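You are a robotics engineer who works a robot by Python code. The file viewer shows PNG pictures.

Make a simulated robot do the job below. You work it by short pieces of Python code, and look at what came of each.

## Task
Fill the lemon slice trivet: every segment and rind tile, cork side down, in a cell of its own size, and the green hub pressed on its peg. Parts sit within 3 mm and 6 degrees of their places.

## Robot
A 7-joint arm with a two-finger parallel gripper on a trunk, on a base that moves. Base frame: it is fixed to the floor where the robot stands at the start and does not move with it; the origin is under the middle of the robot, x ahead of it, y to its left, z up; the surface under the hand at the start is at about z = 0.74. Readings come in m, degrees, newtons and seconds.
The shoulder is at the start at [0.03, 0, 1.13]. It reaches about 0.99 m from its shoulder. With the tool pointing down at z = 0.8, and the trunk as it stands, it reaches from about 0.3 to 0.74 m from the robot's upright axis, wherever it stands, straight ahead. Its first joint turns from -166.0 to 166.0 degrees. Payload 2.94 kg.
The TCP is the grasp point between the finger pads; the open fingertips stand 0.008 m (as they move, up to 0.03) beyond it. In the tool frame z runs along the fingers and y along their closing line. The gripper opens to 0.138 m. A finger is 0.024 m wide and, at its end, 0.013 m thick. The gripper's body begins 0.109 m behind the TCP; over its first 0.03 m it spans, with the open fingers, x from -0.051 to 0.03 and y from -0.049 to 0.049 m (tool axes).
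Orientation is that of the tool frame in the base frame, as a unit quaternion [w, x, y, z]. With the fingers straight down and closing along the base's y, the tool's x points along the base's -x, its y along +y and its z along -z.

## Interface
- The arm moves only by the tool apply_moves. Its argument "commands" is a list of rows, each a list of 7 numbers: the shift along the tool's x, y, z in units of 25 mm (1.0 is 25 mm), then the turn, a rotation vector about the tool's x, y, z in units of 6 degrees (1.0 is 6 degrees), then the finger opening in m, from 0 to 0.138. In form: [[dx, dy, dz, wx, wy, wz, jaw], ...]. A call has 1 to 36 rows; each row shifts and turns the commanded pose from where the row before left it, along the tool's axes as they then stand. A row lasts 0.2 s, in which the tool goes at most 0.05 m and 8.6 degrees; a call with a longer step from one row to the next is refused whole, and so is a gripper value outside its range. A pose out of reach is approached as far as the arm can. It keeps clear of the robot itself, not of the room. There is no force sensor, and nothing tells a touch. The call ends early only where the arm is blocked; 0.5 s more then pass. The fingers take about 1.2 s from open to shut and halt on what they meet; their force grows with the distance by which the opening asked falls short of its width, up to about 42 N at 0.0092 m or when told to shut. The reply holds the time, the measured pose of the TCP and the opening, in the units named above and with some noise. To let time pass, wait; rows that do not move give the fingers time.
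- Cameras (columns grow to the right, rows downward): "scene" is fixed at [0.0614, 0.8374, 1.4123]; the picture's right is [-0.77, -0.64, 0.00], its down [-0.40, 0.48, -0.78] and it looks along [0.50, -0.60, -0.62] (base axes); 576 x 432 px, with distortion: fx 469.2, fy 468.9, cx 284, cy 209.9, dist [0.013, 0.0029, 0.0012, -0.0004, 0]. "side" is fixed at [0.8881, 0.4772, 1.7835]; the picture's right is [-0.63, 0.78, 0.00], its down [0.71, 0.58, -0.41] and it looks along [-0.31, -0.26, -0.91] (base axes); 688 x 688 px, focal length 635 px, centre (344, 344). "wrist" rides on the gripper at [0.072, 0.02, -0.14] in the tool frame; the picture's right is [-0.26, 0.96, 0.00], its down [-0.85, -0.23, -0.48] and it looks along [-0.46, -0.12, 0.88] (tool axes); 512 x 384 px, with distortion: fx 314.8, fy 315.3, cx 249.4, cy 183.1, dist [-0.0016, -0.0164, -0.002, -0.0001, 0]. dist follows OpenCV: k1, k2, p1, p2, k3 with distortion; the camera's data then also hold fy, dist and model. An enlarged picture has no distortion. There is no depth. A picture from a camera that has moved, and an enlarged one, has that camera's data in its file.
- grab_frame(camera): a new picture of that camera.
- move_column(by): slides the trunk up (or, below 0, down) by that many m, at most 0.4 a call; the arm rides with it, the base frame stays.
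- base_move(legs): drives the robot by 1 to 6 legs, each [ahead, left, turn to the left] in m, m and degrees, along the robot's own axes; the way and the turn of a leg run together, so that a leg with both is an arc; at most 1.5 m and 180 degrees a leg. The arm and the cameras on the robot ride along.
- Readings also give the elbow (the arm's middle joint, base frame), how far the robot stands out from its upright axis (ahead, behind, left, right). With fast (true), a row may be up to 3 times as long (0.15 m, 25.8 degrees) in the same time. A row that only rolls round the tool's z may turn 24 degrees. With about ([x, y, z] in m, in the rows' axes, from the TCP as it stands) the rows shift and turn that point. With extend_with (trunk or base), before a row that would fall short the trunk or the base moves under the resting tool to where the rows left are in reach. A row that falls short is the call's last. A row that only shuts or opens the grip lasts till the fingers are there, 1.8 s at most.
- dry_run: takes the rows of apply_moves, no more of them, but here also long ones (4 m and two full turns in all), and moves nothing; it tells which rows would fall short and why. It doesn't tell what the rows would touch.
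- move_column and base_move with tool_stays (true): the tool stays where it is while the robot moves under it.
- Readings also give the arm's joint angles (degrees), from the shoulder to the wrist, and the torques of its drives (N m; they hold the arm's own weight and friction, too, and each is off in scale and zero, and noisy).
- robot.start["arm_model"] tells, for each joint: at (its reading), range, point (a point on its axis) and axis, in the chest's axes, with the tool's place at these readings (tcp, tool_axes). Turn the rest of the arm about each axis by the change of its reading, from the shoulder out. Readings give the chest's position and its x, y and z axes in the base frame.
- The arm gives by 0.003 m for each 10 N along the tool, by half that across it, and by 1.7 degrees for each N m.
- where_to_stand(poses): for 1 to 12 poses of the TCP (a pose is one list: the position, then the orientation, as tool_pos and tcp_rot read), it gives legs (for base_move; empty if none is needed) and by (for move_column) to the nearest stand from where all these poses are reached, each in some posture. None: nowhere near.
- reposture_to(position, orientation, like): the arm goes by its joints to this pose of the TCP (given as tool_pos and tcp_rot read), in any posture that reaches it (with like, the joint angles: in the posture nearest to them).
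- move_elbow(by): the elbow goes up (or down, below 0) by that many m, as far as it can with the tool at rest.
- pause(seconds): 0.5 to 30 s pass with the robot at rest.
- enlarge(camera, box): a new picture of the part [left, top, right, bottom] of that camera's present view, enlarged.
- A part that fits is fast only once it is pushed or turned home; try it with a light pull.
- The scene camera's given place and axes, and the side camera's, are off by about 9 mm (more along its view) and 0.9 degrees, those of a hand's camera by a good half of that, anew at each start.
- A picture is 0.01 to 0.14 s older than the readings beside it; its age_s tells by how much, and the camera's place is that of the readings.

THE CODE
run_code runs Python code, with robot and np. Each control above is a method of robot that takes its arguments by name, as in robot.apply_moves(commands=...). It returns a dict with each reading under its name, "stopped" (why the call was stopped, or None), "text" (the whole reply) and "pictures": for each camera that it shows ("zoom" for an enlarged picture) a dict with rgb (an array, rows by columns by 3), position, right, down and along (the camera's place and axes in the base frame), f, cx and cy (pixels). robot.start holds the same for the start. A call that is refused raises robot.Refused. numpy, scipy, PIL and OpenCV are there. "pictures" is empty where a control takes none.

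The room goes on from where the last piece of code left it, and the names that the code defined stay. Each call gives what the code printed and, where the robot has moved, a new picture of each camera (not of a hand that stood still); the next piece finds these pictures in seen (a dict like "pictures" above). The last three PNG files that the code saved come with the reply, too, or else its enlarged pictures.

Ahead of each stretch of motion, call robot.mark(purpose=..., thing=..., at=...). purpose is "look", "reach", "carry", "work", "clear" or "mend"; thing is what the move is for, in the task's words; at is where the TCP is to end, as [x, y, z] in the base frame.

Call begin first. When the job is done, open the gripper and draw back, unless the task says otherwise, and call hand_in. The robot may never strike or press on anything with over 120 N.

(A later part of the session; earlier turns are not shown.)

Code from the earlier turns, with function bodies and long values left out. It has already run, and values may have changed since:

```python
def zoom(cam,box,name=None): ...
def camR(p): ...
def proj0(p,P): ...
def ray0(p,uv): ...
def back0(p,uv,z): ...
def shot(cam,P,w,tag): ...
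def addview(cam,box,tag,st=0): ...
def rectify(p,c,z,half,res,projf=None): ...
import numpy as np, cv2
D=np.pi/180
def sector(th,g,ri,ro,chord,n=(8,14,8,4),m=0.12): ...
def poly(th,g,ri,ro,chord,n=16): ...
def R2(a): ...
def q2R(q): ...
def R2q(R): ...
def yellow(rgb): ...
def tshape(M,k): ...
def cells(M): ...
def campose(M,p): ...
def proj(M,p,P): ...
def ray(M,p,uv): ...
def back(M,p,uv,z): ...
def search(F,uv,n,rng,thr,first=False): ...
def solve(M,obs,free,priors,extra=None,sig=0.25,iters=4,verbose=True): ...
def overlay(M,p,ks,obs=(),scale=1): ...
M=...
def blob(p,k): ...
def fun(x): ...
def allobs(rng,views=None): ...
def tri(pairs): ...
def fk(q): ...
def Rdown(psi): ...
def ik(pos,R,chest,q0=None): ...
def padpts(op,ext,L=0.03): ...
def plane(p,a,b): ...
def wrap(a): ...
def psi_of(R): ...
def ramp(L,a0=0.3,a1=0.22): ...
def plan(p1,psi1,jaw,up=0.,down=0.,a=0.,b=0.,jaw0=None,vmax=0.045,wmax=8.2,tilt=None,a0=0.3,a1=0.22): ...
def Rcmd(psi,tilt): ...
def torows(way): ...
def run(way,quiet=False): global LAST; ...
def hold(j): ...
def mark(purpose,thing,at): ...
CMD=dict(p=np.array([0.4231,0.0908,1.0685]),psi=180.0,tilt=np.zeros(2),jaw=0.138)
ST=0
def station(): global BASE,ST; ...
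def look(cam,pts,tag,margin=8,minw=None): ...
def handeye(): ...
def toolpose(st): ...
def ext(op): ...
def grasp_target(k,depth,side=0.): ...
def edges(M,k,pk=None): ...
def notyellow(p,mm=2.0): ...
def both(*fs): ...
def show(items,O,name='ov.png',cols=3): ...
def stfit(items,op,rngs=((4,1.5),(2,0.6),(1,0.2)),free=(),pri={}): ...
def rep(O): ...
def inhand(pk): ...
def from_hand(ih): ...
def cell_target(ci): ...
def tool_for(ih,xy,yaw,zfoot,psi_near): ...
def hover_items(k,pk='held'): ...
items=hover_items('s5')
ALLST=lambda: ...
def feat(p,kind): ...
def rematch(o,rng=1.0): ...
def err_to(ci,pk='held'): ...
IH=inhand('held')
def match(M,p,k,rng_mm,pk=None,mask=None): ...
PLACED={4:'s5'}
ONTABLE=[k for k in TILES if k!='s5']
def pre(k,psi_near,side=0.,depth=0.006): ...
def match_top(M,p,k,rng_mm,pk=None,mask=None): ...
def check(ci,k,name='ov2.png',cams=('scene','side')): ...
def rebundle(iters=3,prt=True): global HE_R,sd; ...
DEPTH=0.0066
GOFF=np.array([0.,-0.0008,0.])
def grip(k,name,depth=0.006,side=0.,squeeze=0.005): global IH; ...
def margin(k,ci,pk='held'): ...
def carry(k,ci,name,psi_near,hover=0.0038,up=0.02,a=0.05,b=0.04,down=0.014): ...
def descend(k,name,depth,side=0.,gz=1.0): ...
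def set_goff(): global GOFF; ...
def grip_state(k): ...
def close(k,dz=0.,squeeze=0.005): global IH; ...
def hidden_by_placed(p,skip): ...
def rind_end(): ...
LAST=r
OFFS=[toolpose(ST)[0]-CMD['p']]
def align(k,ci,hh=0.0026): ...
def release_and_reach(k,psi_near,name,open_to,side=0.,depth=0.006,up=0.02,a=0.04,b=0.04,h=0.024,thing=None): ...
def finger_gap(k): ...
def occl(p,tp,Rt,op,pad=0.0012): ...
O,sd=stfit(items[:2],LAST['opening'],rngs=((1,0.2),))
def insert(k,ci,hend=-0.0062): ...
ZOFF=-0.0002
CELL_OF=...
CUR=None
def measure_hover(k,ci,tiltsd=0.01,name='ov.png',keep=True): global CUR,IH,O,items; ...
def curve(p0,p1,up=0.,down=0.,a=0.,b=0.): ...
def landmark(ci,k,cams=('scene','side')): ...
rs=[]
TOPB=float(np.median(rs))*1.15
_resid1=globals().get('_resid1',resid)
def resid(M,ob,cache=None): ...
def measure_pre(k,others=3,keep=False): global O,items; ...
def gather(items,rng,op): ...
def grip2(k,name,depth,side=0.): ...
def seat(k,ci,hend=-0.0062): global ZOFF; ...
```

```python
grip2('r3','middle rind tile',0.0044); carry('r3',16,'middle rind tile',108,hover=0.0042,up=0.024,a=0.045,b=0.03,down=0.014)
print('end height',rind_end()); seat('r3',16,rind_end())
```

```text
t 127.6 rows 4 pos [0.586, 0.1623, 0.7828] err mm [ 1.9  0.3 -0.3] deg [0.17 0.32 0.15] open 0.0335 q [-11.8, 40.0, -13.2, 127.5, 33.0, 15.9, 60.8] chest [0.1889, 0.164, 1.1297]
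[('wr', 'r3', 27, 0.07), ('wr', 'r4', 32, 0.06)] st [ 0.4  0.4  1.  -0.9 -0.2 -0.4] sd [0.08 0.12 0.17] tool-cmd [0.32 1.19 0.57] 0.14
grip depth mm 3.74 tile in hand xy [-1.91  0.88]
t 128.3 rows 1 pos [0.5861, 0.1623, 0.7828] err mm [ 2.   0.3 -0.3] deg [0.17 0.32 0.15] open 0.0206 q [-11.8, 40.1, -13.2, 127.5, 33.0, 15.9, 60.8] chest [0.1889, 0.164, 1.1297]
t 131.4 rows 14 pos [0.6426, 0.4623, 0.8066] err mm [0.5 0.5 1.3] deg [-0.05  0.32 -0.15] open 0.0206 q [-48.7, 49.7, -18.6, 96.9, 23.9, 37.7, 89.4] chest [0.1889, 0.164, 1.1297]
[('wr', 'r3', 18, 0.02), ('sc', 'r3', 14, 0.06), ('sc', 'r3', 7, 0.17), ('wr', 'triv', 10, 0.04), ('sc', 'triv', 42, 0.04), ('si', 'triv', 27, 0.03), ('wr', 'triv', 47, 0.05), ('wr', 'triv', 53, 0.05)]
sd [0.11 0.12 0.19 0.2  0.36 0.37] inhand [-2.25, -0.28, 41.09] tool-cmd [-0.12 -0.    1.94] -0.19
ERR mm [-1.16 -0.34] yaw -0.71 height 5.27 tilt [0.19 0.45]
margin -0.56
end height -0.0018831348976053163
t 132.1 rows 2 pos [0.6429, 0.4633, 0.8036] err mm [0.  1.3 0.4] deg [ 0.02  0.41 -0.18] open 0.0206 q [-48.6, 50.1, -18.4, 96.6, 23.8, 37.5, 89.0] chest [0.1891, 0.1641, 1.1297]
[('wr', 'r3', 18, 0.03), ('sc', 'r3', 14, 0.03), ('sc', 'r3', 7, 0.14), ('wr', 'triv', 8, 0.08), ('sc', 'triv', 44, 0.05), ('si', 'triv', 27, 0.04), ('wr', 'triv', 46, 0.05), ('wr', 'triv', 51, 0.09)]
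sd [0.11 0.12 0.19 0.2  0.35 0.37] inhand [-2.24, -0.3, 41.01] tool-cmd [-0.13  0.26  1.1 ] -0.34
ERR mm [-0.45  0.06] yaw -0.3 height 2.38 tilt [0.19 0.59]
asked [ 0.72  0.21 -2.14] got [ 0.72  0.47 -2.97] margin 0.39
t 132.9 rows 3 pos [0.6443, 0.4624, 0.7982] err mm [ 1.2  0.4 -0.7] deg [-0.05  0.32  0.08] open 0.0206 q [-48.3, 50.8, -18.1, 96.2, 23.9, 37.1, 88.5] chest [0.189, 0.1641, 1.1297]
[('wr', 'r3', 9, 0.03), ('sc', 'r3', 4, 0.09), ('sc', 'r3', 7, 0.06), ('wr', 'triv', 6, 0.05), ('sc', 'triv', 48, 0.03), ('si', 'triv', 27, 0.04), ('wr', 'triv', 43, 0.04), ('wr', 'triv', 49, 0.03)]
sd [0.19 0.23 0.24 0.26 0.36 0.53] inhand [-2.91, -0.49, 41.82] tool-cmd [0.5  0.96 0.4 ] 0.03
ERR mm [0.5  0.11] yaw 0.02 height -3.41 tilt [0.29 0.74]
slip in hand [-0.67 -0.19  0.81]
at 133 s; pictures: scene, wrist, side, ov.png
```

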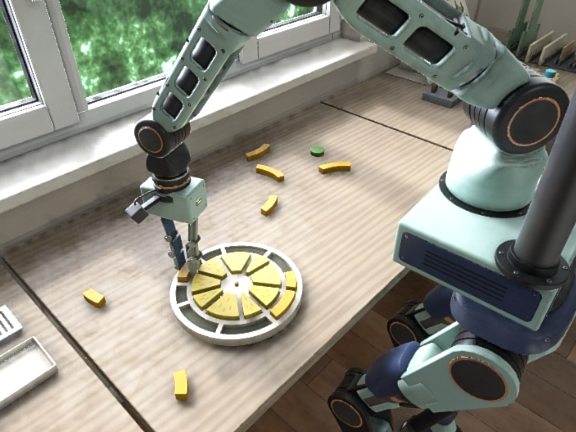

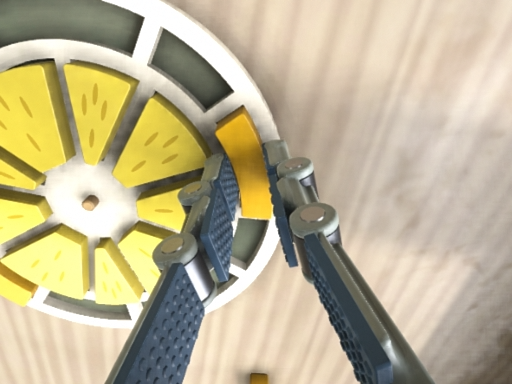

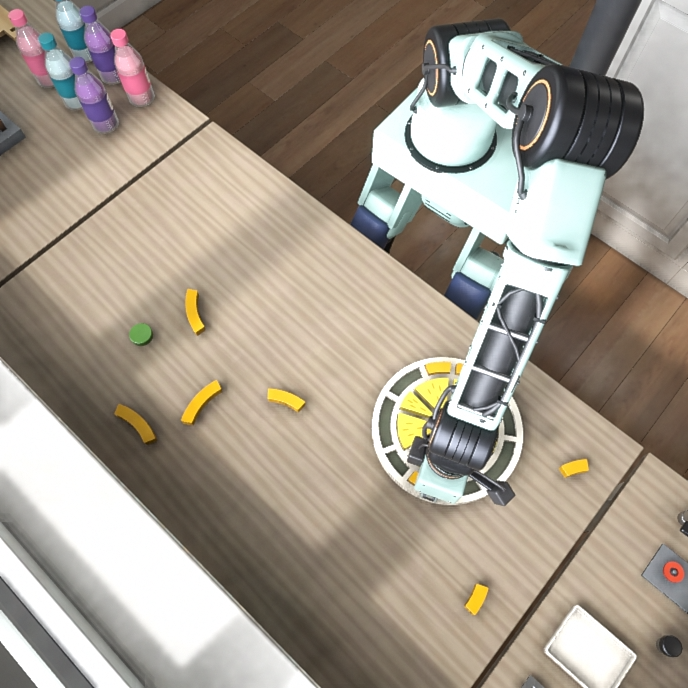

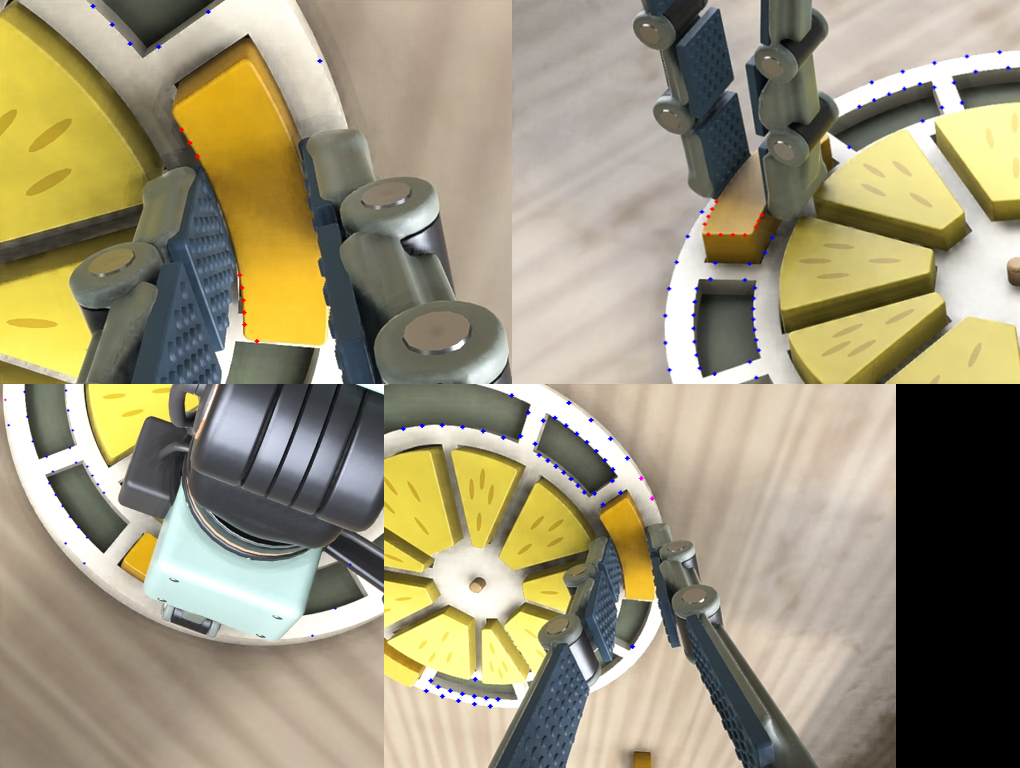

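```python
PLACED[16]='r3'
release_and_reach('r4',108,'middle rind tile',0.027,depth=0.0044,thing='middle rind tile',up=0.012)
measure_pre('r4'); d=check(16,'r3')
```

```text
t 136.2 rows 11 pos [0.6756, 0.1807, 0.8055] err mm [ 2.4 -1.7 -1.5] deg [0.13 0.19 0.12] open 0.0338 q [-15.3, 43.7, -16.1, 110.2, 23.2, 29.5, 54.7] chest [0.1889, 0.1641, 1.1297]
[('wr', 'r4', 30, 0.04), ('wr', 'r6', 32, 0.23)] st [ 0.5  1.5 -0.  -1.5 -0.8 -0.2] sd [0.11 0.15 0.37] tool-cmd [ 2.13 -0.72 -0.52] 0.13
SEAT r3 cell 16 xy [0.2  0.43] yaw 0.06 dz -0.23 tilt [-0.5  1.6] [('sc', 'r3', 20, 0.03), ('sc', 'r3', 20, 0.04), ('si', 'r3', 24, 0.02)]
at 136 s; pictures: scene, wrist, side, ov.png, ov2.png
```

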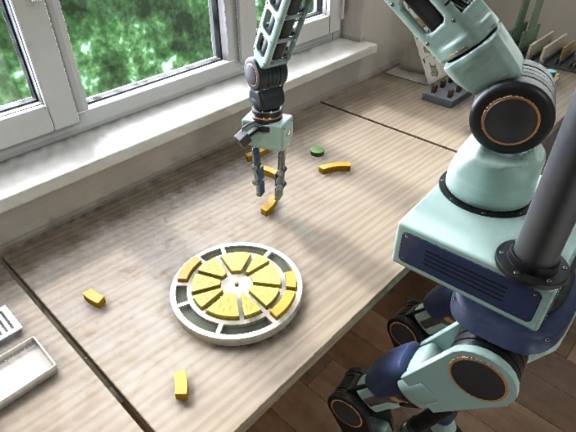

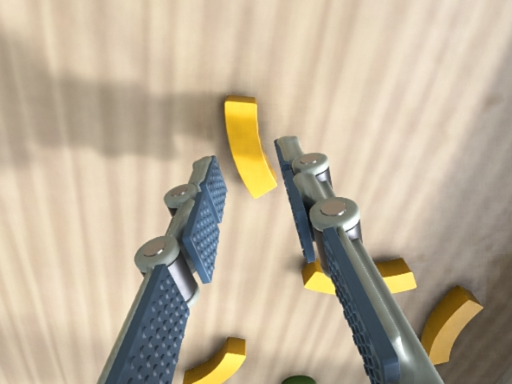

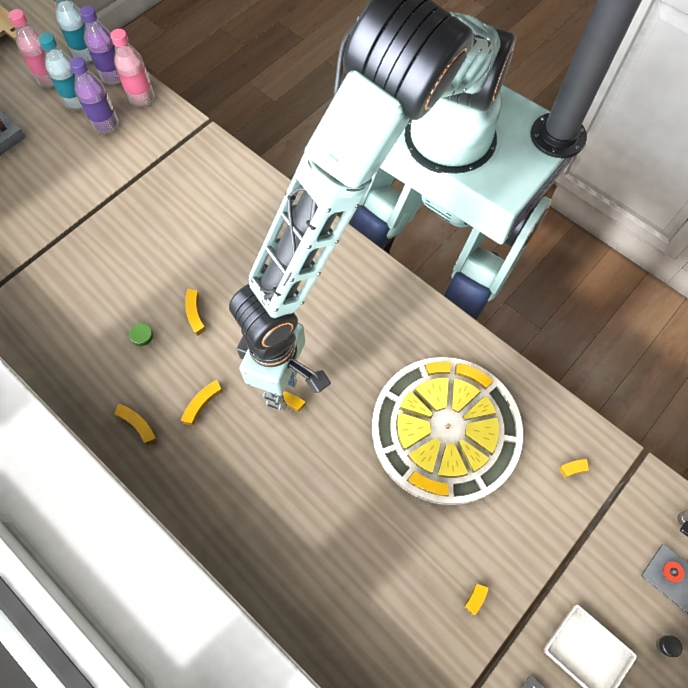

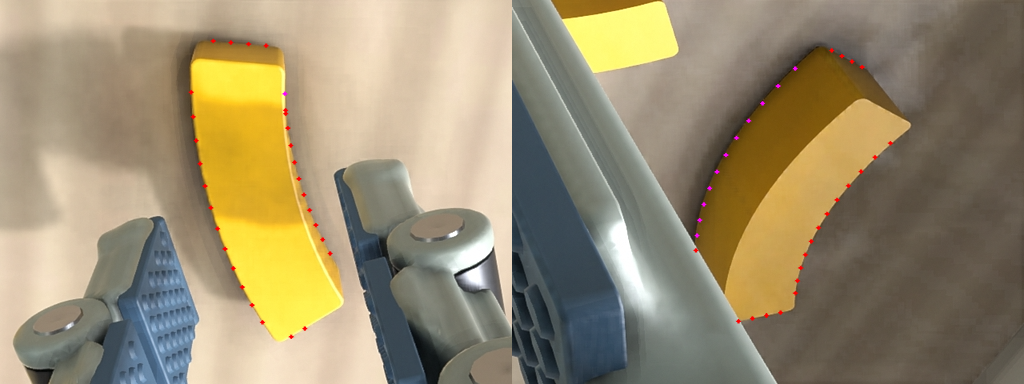

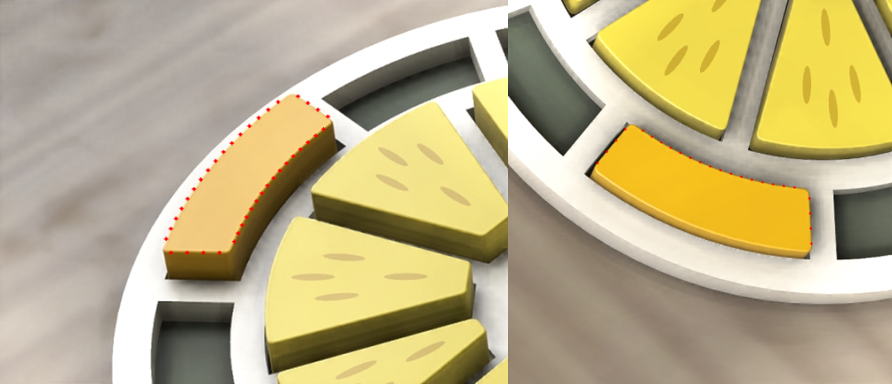

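```python
def descend(k,name,depth,side=0.,gz=1.0):
    tp,Rt=toolpose(ST); gt,wd,psi_t=pre(k,CMD['psi'],side,depth)
    if k=='hub': psi_t=psi_of(Rt)
    gt=gt-Rt@GOFF; o=tp-CMD['p']; m=np.array([0.0008,0.0005,0.0004]); o=m+(o-m)*[0.6,0.6,0.5]
    mark('reach',name,gt)
    run(plan(gt-o,CMD['psi']+wrap(psi_t-psi_of(Rt)),CMD['jaw'],vmax=0.02,a0=0.5,a1=0.3))
    measure_pre(k); return grip_state(k)
grip2('r4','middle rind tile',0.0044); carry('r4',13,'middle rind tile',168,hover=0.0042,up=0.024,a=0.04,b=0.03,down=0.014)
print('end height',rind_end()); seat('r4',13,rind_end())
```

```text
t 137.3 rows 4 pos [0.6716, 0.1827, 0.7825] err mm [-0.5 -0.3 -0.6] deg [0.2  0.28 0.09] open 0.0338 q [-14.3, 46.3, -14.5, 110.5, 24.4, 26.4, 53.9] chest [0.1891, 0.1641, 1.1297]
[('wr', 'r4', 26, 0.07), ('wr', 'r6', 28, 0.3)] st [ 1.1  1.2  1.6  0.4 -0.2 -0.3] sd [0.09 0.16 0.4 ] tool-cmd [-0.64  0.08  0.21] 0.2
grip depth mm 4.14 tile in hand xy [-0.97  2.03]
t 138.0 rows 1 pos [0.6714, 0.1827, 0.7826] err mm [-0.7 -0.3 -0.5] deg [ 0.13  0.19 -0.32] open 0.0206 q [-14.4, 46.3, -14.6, 110.5, 24.5, 26.4, 54.3] chest [0.1889, 0.164, 1.1297]
t 140.9 rows 14 pos [0.5197, 0.3242, 0.8035] err mm [-0.2 -0.6 -1.3] deg [ 0.04  0.34 -0.21] open 0.0206 q [-30.4, 34.1, -2.6, 132.9, 7.3, 13.2, 33.5] chest [0.1889, 0.1641, 1.1297]
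[('wr', 'r4', 15, 0.09), ('wr', 'r4', 4, 0.03), ('sc', 'r4', 16, 0.09), ('sc', 'r4', 7, 0.07), ('si', 'r4', 14, 0.05), ('si', 'r4', 4, 0.09), ('wr', 'triv', 8, 0.03), ('sc', 'triv', 23, 0.02), ('si', 'triv', 29, 0.03), ('wr', 'triv', 34, 0.05), ('wr', 'triv', 33, 0.09)]
sd [0.12 0.09 0.15 0.16 0.32 0.32] inhand [-1.64, 1.61, 40.77] tool-cmd [-0.62 -0.59 -0.68] -0.23
ERR mm [-1.45 -1.14] yaw 0.46 height 2.42 tilt [-0.31  0.86]
margin -1.07
end height -0.0015629277575150199
t 141.6 rows 2 pos [0.5204, 0.3248, 0.8037] err mm [-0.6 -0.9 -1.1] deg [0.14 0.22 0.07] open 0.0206 q [-30.7, 34.1, -2.8, 132.5, 7.3, 13.6, 33.6] chest [0.1888, 0.1641, 1.1297]
[('wr', 'r4', 15, 0.09), ('wr', 'r4', 4, 0.05), ('sc', 'r4', 17, 0.09), ('sc', 'r4', 7, 0.1), ('si', 'r4', 14, 0.04), ('si', 'r4', 4, 0.04), ('wr', 'triv', 6, 0.03), ('sc', 'triv', 21, 0.05), ('si', 'triv', 25, 0.04), ('wr', 'triv', 31, 0.04), ('wr', 'triv', 31, 0.08)]
sd [0.11 0.09 0.15 0.15 0.32 0.31] inhand [-1.62, 1.54, 40.87] tool-cmd [0.26 0.15 0.37] 0.13
ERR mm [0.48 0.42] yaw 0.45 height 3.37 tilt [-0.44  0.98]
asked [1.06 0.83 0.  ] got [1.94 1.57 1.05] margin 0.29
t 142.7 rows 3 pos [0.5225, 0.3249, 0.8] err mm [ 1.8 -0.5 -0.1] deg [ 0.15  0.33 -0.16] open 0.0206 q [-30.3, 35.0, -2.6, 132.4, 7.6, 12.9, 33.7] chest [0.1889, 0.164, 1.1297]
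[('wr', 'r4', 10, 0.11), ('wr', 'r4', 4, 0.1), ('sc', 'r4', 7, 0.11), ('sc', 'r4', 7, 0.09), ('si', 'r4', 5, 0.07), ('si', 'r4', 4, 0.03), ('wr', 'triv', 6, 0.03), ('sc', 'triv', 22, 0.05), ('si', 'triv', 26, 0.05), ('wr', 'triv', 31, 0.03), ('wr', 'triv', 31, 0.05)]
sd [0.25 0.15 0.21 0.21 0.49 0.48] inhand [-1.86, 1.62, 40.84] tool-cmd [ 0.85 -0.29 -0.07] -0.18
ERR mm [ 1.04 -0.27] yaw 0.08 height -1.71 tilt [-0.44  0.72]
slip in hand [-0.24  0.08 -0.04]
at 143 s; pictures: scene, wrist, side, ov.png
```

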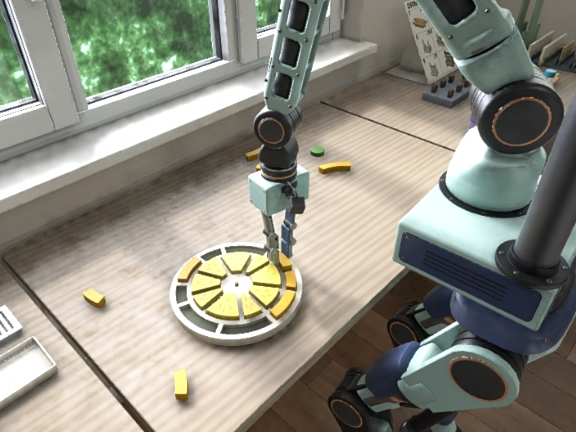

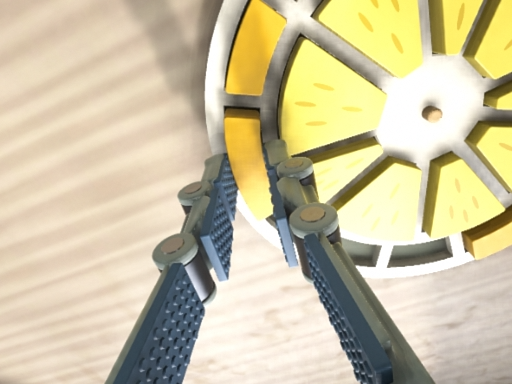

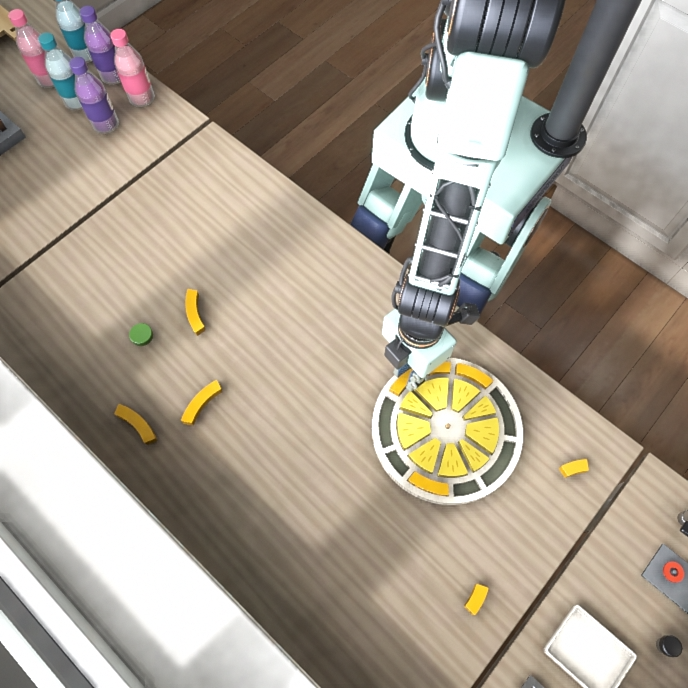

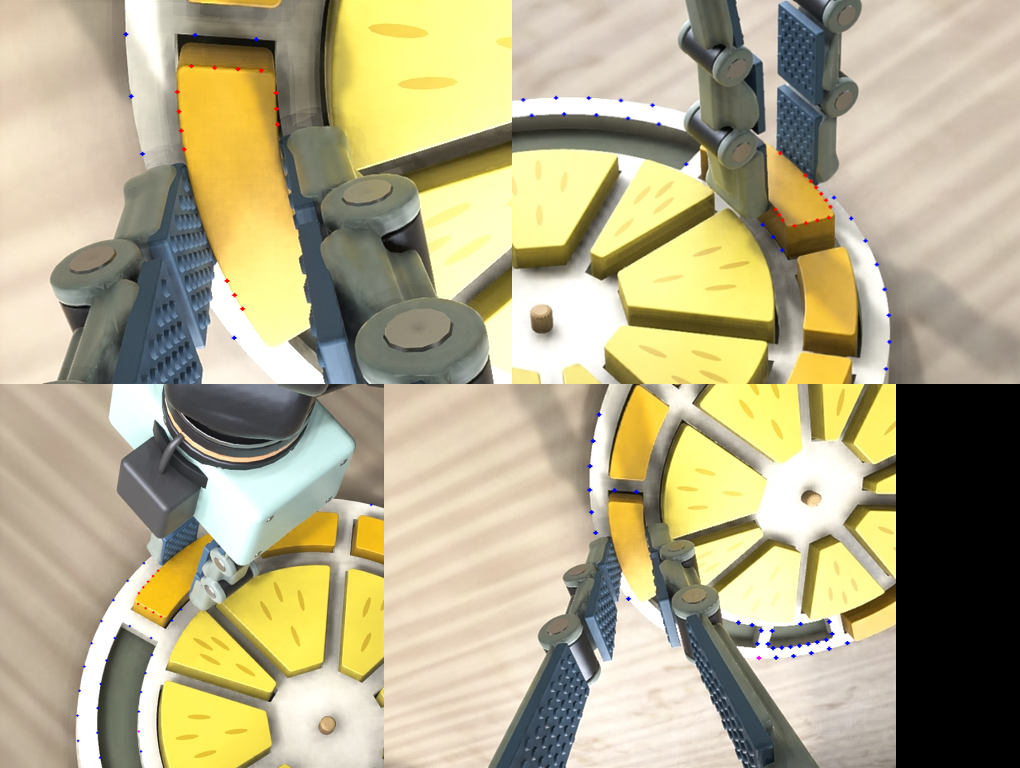

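```python
PLACED[13]='r4'
release_and_reach('r9',187,'short rind tile',0.027,depth=0.0044,thing='middle rind tile',up=0.014)
measure_pre('r9'); d=check(13,'r4')
for ci,k in PLACED.items():
    if k in('s3','s5','s1','r4','r7','r1','s2','s6','s4','s7'): landmark(ci,k)
```

```text
t 146.3 rows 13 pos [0.7364, 0.6176, 0.8065] err mm [ 1.1  1.2 -0.5] deg [-0.01  0.11 -0.26] open 0.0332 q [-41.7, 74.4, -1.4, 40.4, 1.6, 65.3, 34.4] chest [0.189, 0.1641, 1.1297]
[('wr', 'r9', 32, 0.07)] st [-0.1  0.1  0.2 -0.4 -1.4 -0.7] sd [0.26 0.13 0.57] tool-cmd [ 0.64 -0.56 -0.21] -0.18
SEAT r4 cell 13 xy [ 0.6  -0.35] yaw -0.97 dz -0.12 tilt [-0.3  0.5] [('sc', 'r4', 20, 0.04), ('sc', 'r4', 20, 0.02), ('si', 'r4', 20, 0.04), ('si', 'r4', 5, 0.04)]
s5 4 [-0.36 -0.95] -0.35 margin 0.09 [('sc', 's5', 24, 0.05), ('sc', 's5', 13, 0.07), ('si', 's5', 24, 0.01), ('si', 's5', 10, 0.2)]
s3 5 [-0.92  0.08] -0.18 margin 0.09 [('sc', 's3', 14, 0.05), ('sc', 's3', 13, 0.04), ('si', 's3', 13, 0.02)]
s1 3 [0.83 0.32] 0.06 margin 0.2 [('sc', 's1', 22, 0.05), ('sc', 's1', 10, 0.03), ('si', 's1', 24, 0.01), ('si', 's1', 10, 0.33)]
r1 12 [0.78 0.45] -0.41 margin -0.08 [('sc', 'r1', 21, 0.04), ('sc', 'r1', 4, 0.09), ('si', 'r1', 20, 0.04), ('si', 'r1', 16, 0.13)]
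s4 0 [-0.1  -1.11] 0.05 margin -0.02 [('sc', 's4', 23, 0.05), ('sc', 's4', 14, 0.04), ('si', 's4', 24, 0.01), ('si', 's4', 10, 0.21)]
s6 1 [0.4  0.84] 0.25 margin -0.03 [('sc', 's6', 13, 0.01), ('sc', 's6', 14, 0.02), ('si', 's6', 24, 0.01), ('si', 's6', 3, 0.3)]
s7 6 [0.   0.54] -0.26 margin 0.39 [('sc', 's7', 24, 0.03), ('sc', 's7', 13, 0.03), ('si', 's7', 23, 0.04)]
s2 2 [ 1.09 -0.28] -0.01 margin -0.05 [('sc', 's2', 13, 0.03), ('sc', 's2', 20, 0.04), ('si', 's2', 14, 0.02), ('si', 's2', 3, 0.22)]
r7 11 [0.11 0.52] -0.35 margin 0.32 [('sc', 'r7', 20, 0.34), ('sc', 'r7', 15, 0.08), ('si', 'r7', 16, 0.01), ('si', 'r7', 16, 0.14)]
r4 13 [ 0.78 -0.22] -0.75 margin 0.18 [('sc', 'r4', 20, 0.02), ('sc', 'r4', 20, 0.02), ('si', 'r4', 20, 0.01), ('si', 'r4', 5, 0.12)]
at 146 s; pictures: scene, wrist, side, ov.png, ov2.png
```

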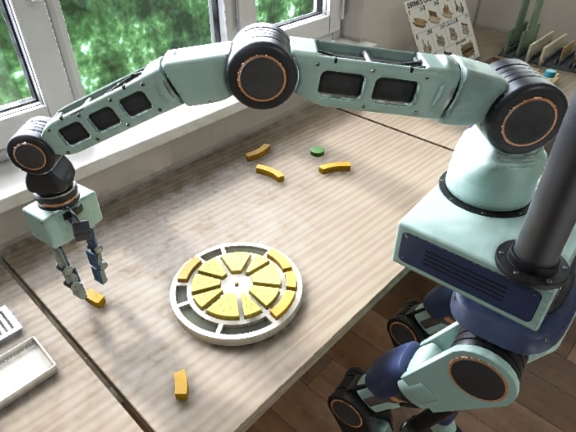

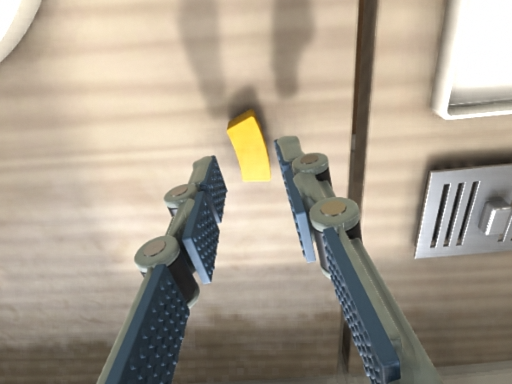

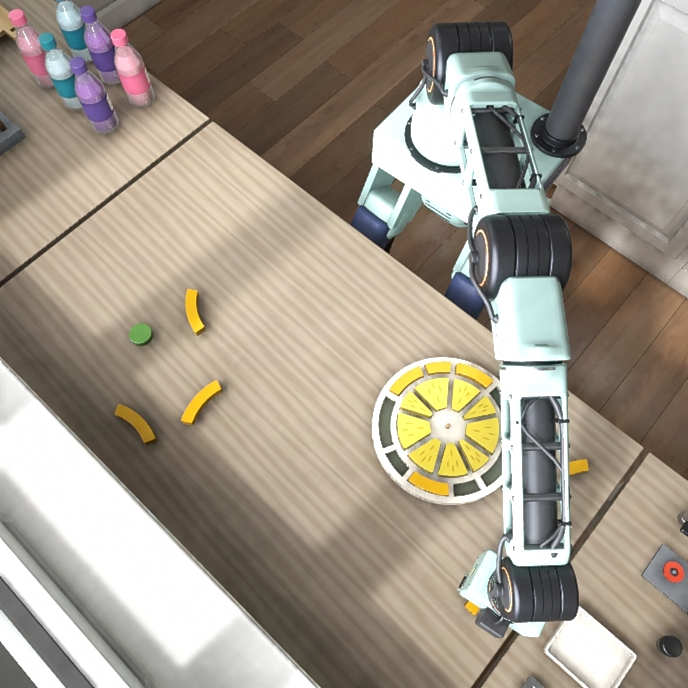

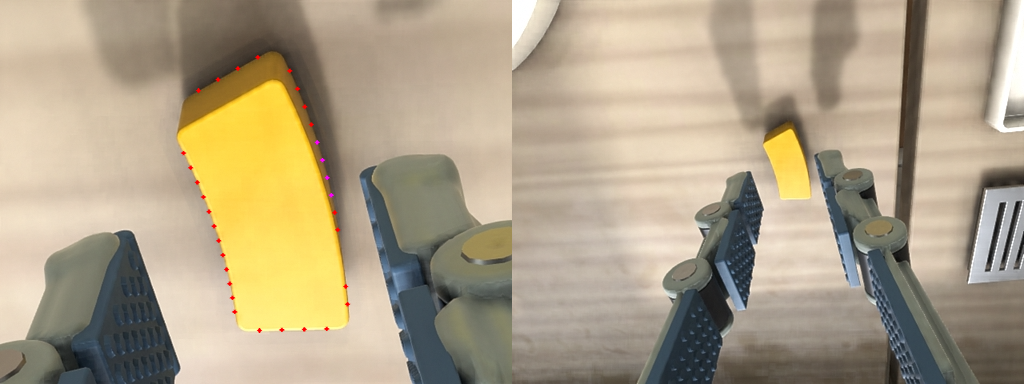

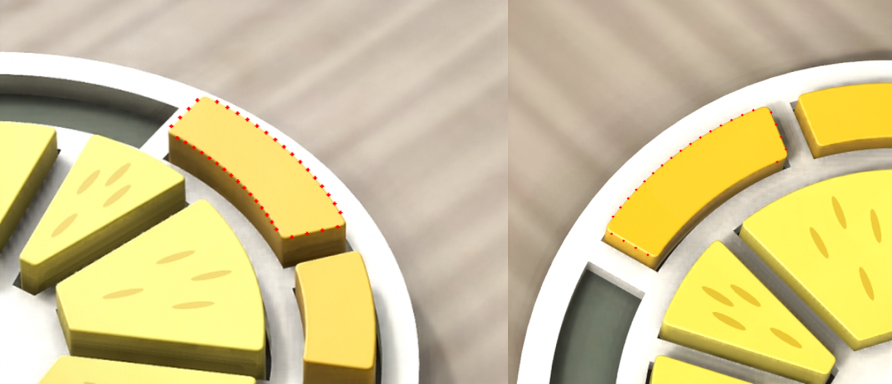

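```python
def rind_end():
    tip=IH[0][2]-(ext(0.02)+GOFF[2]); return -DEPTH+M['H'][0]+0.0012-tip
HELD=None
def not_behind_held(p):
    hull=cv2.convexHull(proj(M,p,edges(M,HELD,'held')[0]).astype(np.float32)); d=0.004*p['f']/0.2
    return lambda P,uv: np.array([cv2.pointPolygonTest(hull,(float(u),float(v)),True)<-d for u,v in uv])
def gather(items,rng,op):
    tp,Rt=toolpose(ST); O=[]
    for p,k,pk in items:
        m=occl(p,tp,Rt,op); lm=pk is not None and pk.startswith('p_') and p['cam']=='wrist'
        if k=='triv': m=both(m,notyellow(p),hidden_by_placed(p,k),lambda P,uv: ~np.isin(CELL_OF,list(PLACED)))
        elif pk is not None: m=both(m,hidden_by_placed(p,k))
        if lm:
            if rng>1.6: continue
            if HELD: m=both(m,not_behind_held(p))
        o=match(M,p,k,rng,pk,m)
        if o:
            if lm: o['w']=0.3
            O.append(o)
        if pk is not None and rng<2 and not lm:
            o=match_top(M,p,k,rng,pk,m)
            if o: O.append(o)
    return O
def rep(O):
    a=[(o['p']['cam'][:2],o['k'],len(o['idx']),round(float(np.median(abs(resid(M,o)))),2)) for o in O if not(o['pk'] or '').startswith('p_') or o['p']['cam']!='wrist']
    l=[resid(M,o) for o in O if (o['pk'] or '').startswith('p_') and o['p']['cam']=='wrist']
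    return a+([('placed',sum(map(len,l)),round(float(np.median(abs(np.concatenate(l)))),2))] if l else [])
def measure_hover(k,ci,tiltsd=0.01,name='ov.png',keep=True):
    global IH,O,items,CUR,HELD
    CUR=ci; HELD=k; g=station(); op=LAST['opening']; M['held']=from_hand(IH)
    items=hover_items(k)
    p=look('wrist',np.r_[M['tc'][:2]*0.6+M['held'][:2]*0.4,M['tc'][2]],'triv',minw=512); items.append((p,'triv',None))
    pw=items[-2][0]; lms=[(pw,q,'p_'+q) for q in PLACED.values() if q!='hub']
    wi=[i for i in items if i[1]=='triv' and i[0]['cam']=='wrist']
    Ot,sd=stfit(wi,op)
    Of=gather([i for i in items if i[1]=='triv' and i[0]['cam']!='wrist'],1.5,op)
    tc0=M['tc'].copy(); ty0=M['tyaw'].copy()
    solve(M,Of,['tc','tyaw'],{'tc':(tc0,[0.002,0.002,1e-6]),'tyaw':(ty0,0.003)},extra=lambda M:np.array([(M['tyaw'][0]-M['tyaw'][1]-ty0[0]+ty0[1])/1e-5]),sig=0.2,verbose=False)
    dt=(M['tc']-tc0)*1e3; dy=(M['tyaw']-ty0)/D; M['tc'][:]=tc0; M['tyaw'][:]=ty0
    if not(np.linalg.norm(dt)<0.3 and abs(dy).max()<0.2): print('TRIVET MOVED?',dt.round(2),dy.round(2))
    Ot,sd=stfit(wi+lms,op,rngs=((1.5,0.4),(1,0.2)))
    M['held']=from_hand(IH); h0=M['held'].copy()
    for rng,sig in ((3,1.0),):
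        O=gather([i for i in items if i[2]=='held'],rng,op); solve(M,O,['held'],{'held':(h0,[0.002,0.002,0.03,0.001,tiltsd,tiltsd])},sig=sig,iters=3,verbose=False)
    O,sd=stfit(items+lms,op,free=['held'],pri={'held':(h0,[0.002,0.002,0.03,0.001,tiltsd,tiltsd])},rngs=((1.5,0.4),(1,0.2)))
    IH=inhand('held'); tp,Rt=toolpose(ST); HELD=None
    print(rep(O)); print('sd',(sd['held']*[1e3,1e3,1/D,1e3,1/D,1/D]).round(2),'inhand',(IH[0]*1e3).round(2).tolist(),'tool-cmd',((tp-CMD['p'])*1e3).round(2),round(wrap(psi_of(Rt)-CMD['psi']),2))
    if ci is not None:
        e,ey,h=err_to(ci); print('ERR mm',(e*1e3).round(2),'yaw',round(ey,2),'height',round(h*1e3,2),'tilt',(M['held'][4:]/D).round(2))
    show(items[:3]+items[-2:-1],O,name,cols=2)
for ci,k in PLACED.items():
    if k in('s8','s9','r3'): landmark(ci,k,cams=('scene',) if k=='s8' else ('scene','side'))
grip2('r9','short rind tile',0.0044); carry('r9',17,'short rind tile',143,hover=0.0042,up=0.024,a=0.04,b=0.03,down=0.014)
print('end height',rind_end())
```

```text
s8 8 [0.12 0.08] 0.35 margin 0.77 [('sc', 's8', 13, 0.05), ('sc', 's8', 15, 0.08)]
s9 7 [-0.3  -0.29] -0.85 margin 0.39 [('sc', 's9', 24, 0.07), ('sc', 's9', 10, 0.06), ('si', 's9', 13, 0.02)]
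r3 16 [0.59 0.6 ] 0.02 margin 0.07 [('sc', 'r3', 20, 0.23), ('sc', 'r3', 20, 0.1), ('si', 'r3', 24, 0.04)]
t 147.4 rows 4 pos [0.736, 0.6168, 0.7832] err mm [1.3 0.2 0.3] deg [-0.01  0.23  0.14] open 0.0338 q [-41.8, 76.9, -1.3, 39.1, 1.5, 64.1, 34.0] chest [0.1889, 0.164, 1.1297]
[('wr', 'r9', 30, 0.05)] st [ 0.2 -0.1 -0.1  1.  -0.2 -0.2] sd [0.25 0.1  0.51] tool-cmd [ 0.62 -0.04  0.47] 0.09
grip depth mm 4.02 tile in hand xy [-0.06 -0.11]
t 148.2 rows 1 pos [0.7361, 0.6168, 0.7832] err mm [1.4 0.2 0.3] deg [-0.01  0.11  0.14] open 0.02 q [-41.7, 76.9, -1.3, 39.2, 1.5, 64.1, 34.0] chest [0.1889, 0.164, 1.1297]
t 151.2 rows 13 pos [0.6103, 0.5107, 0.8061] err mm [2.  0.1 0.4] deg [-0.07 -0.22 -0.09] open 0.02 q [-50.0, 49.2, -11.1, 95.9, 14.2, 36.3, 69.4] chest [0.189, 0.1641, 1.1295]
[('wr', 'r9', 10, 0.06), ('wr', 'r9', 4, 0.05), ('sc', 'r9', 15, 0.05), ('sc', 'r9', 4, 0.14), ('wr', 'triv', 5, 0.04), ('sc', 'triv', 31, 0.04), ('si', 'triv', 7, 0.02), ('wr', 'triv', 35, 0.08), ('wr', 'triv', 41, 0.11), ('placed', 102, 0.2)]
sd [0.15 0.12 0.3  0.22 0.38 0.34] inhand [-0.61, -0.59, 41.49] tool-cmd [ 0.68  1.06 -0.21] -0.1
ERR mm [0.35 0.92] yaw -0.92 height 3.07 tilt [0.07 0.49]
margin -0.39
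end height -0.0017850335961876237
at 151 s; pictures: scene, wrist, side, ov.png
```

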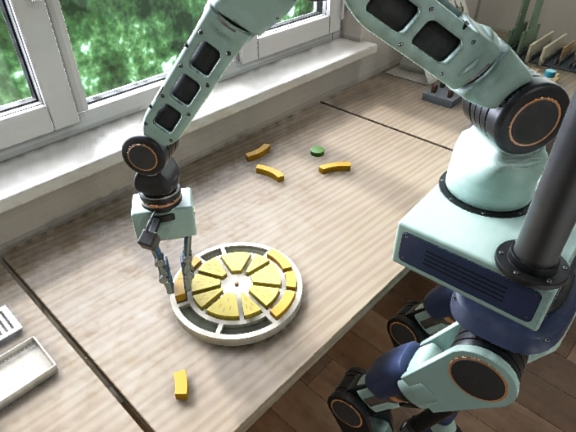

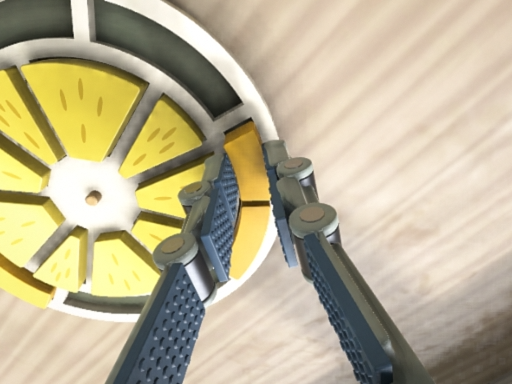

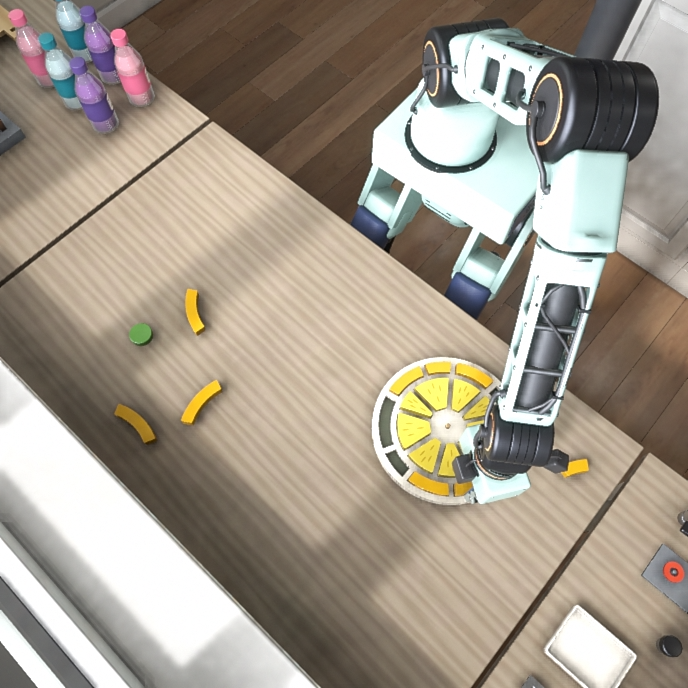

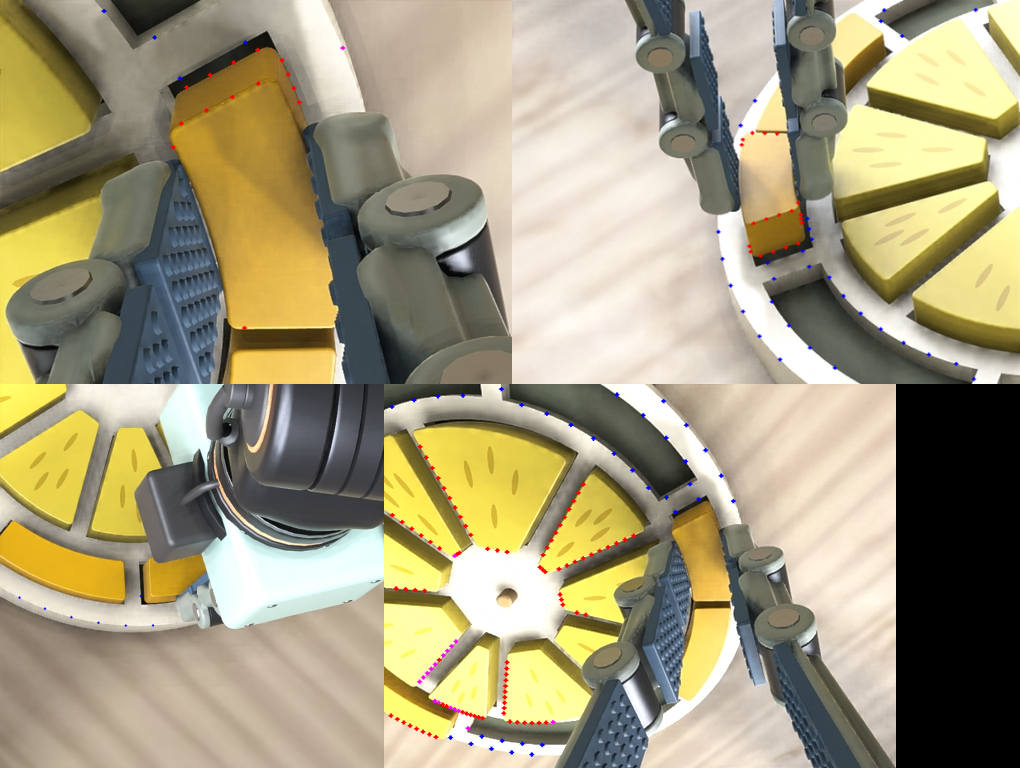

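```python
seat('r9',17,rind_end())
```

```text
t 151.9 rows 2 pos [0.6093, 0.5104, 0.8057] err mm [1.2 0.4 0.4] deg [ 0.    0.   -0.04] open 0.02 q [-49.8, 49.1, -10.9, 96.2, 14.0, 36.1, 68.5] chest [0.1889, 0.164, 1.1295]
[('wr', 'r9', 10, 0.04), ('wr', 'r9', 4, 0.1), ('sc', 'r9', 14, 0.13), ('sc', 'r9', 4, 0.08), ('wr', 'triv', 7, 0.06), ('sc', 'triv', 32, 0.05), ('si', 'triv', 6, 0.03), ('wr', 'triv', 36, 0.07), ('wr', 'triv', 41, 0.1), ('placed', 105, 0.15)]
sd [0.15 0.12 0.3  0.24 0.39 0.34] inhand [-0.6, -0.6, 41.43] tool-cmd [0.61 0.21 0.36] -0.1
ERR mm [ 0.12 -0.46] yaw -0.44 height 3.33 tilt [0.04 0.42]
asked [-0.22 -0.57 -0.38] got [-0.29 -1.43  0.19] margin 0.54
t 152.8 rows 3 pos [0.6087, 0.5118, 0.8009] err mm [0.7 1.6 0.6] deg [ 0.07 -0.15 -0.11] open 0.02 q [-49.7, 49.6, -10.8, 96.1, 14.0, 35.7, 68.4] chest [0.189, 0.164, 1.1295]
[('wr', 'r9', 4, 0.08), ('sc', 'r9', 6, 0.03), ('sc', 'r9', 4, 0.02), ('wr', 'triv', 6, 0.05), ('sc', 'triv', 32, 0.07), ('si', 'triv', 6, 0.03), ('wr', 'triv', 36, 0.08), ('wr', 'triv', 43, 0.07), ('placed', 104, 0.16)]
sd [0.26 0.22 0.36 0.31 0.48 0.39] inhand [-0.68, -0.54, 41.5] tool-cmd [0.56 0.23 1.19] -0.11
ERR mm [ 0.12 -0.2 ] yaw -0.09 height -0.87 tilt [0.07 0.48]
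slip in hand [-0.08  0.07  0.07]
at 153 s; pictures: scene, wrist, side, ov.png
```

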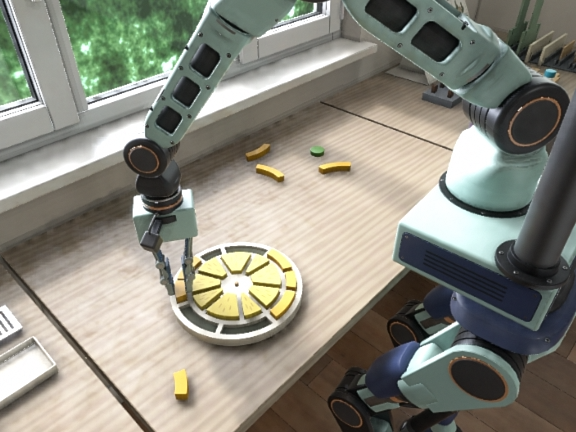

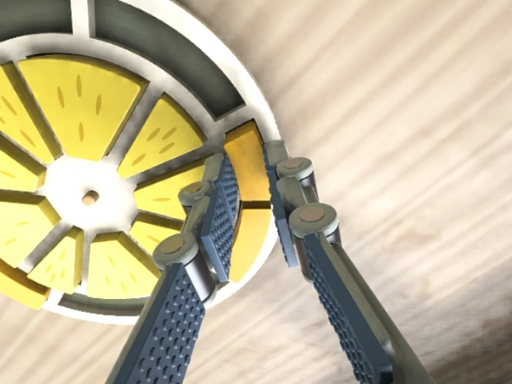

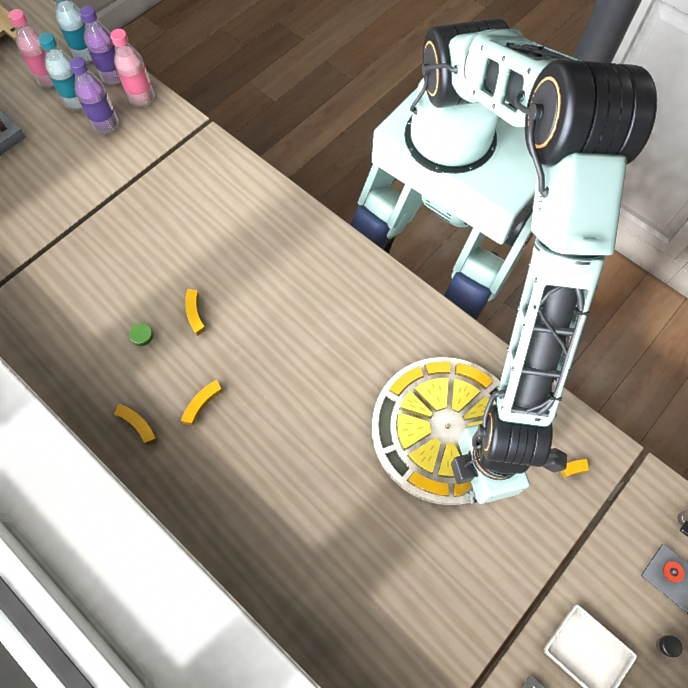

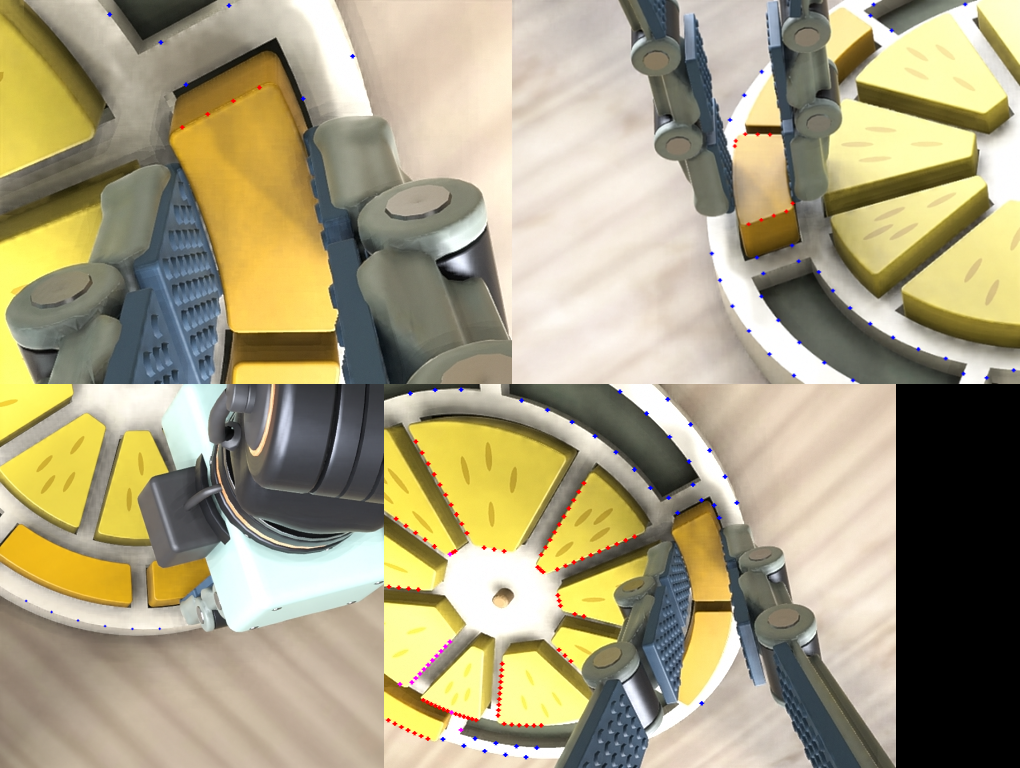

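```python
PLACED[17]='r9'
release_and_reach('r8',144,'short rind tile',0.027,depth=0.0044,thing='short rind tile',up=0.012,a=0.03,b=0.03)
measure_pre('r8'); d=check(17,'r9'); landmark(17,'r9')
```

```text
t 155.7 rows 9 pos [0.4678, 0.6295, 0.8093] err mm [ 1.4 -1.5  2.3] deg [-0.04 -0.11 -0.26] open 0.0336 q [-70.5, 49.5, -11.7, 94.6, 14.4, 37.4, 88.1] chest [0.1889, 0.164, 1.1295]
[('wr', 'r8', 32, 0.02), ('wr', 'triv', 28, 0.03)] st [-0.8  1.6  0.2 -0.4 -0.9 -0.5] sd [0.14 0.1  0.28] tool-cmd [ 1.95 -0.52  2.4 ] -0.34
SEAT r9 cell 17 xy [ 0.4  -0.11] yaw 0.36 dz -0.28 tilt [0.2 0.1] [('si', 'r9', 20, 0.01)]
r9 17 [ 0.54 -0.17] 0.41 margin 0.47 [('si', 'r9', 20, 0.01)]
at 156 s; pictures: scene, wrist, side, ov.png, ov2.png
```

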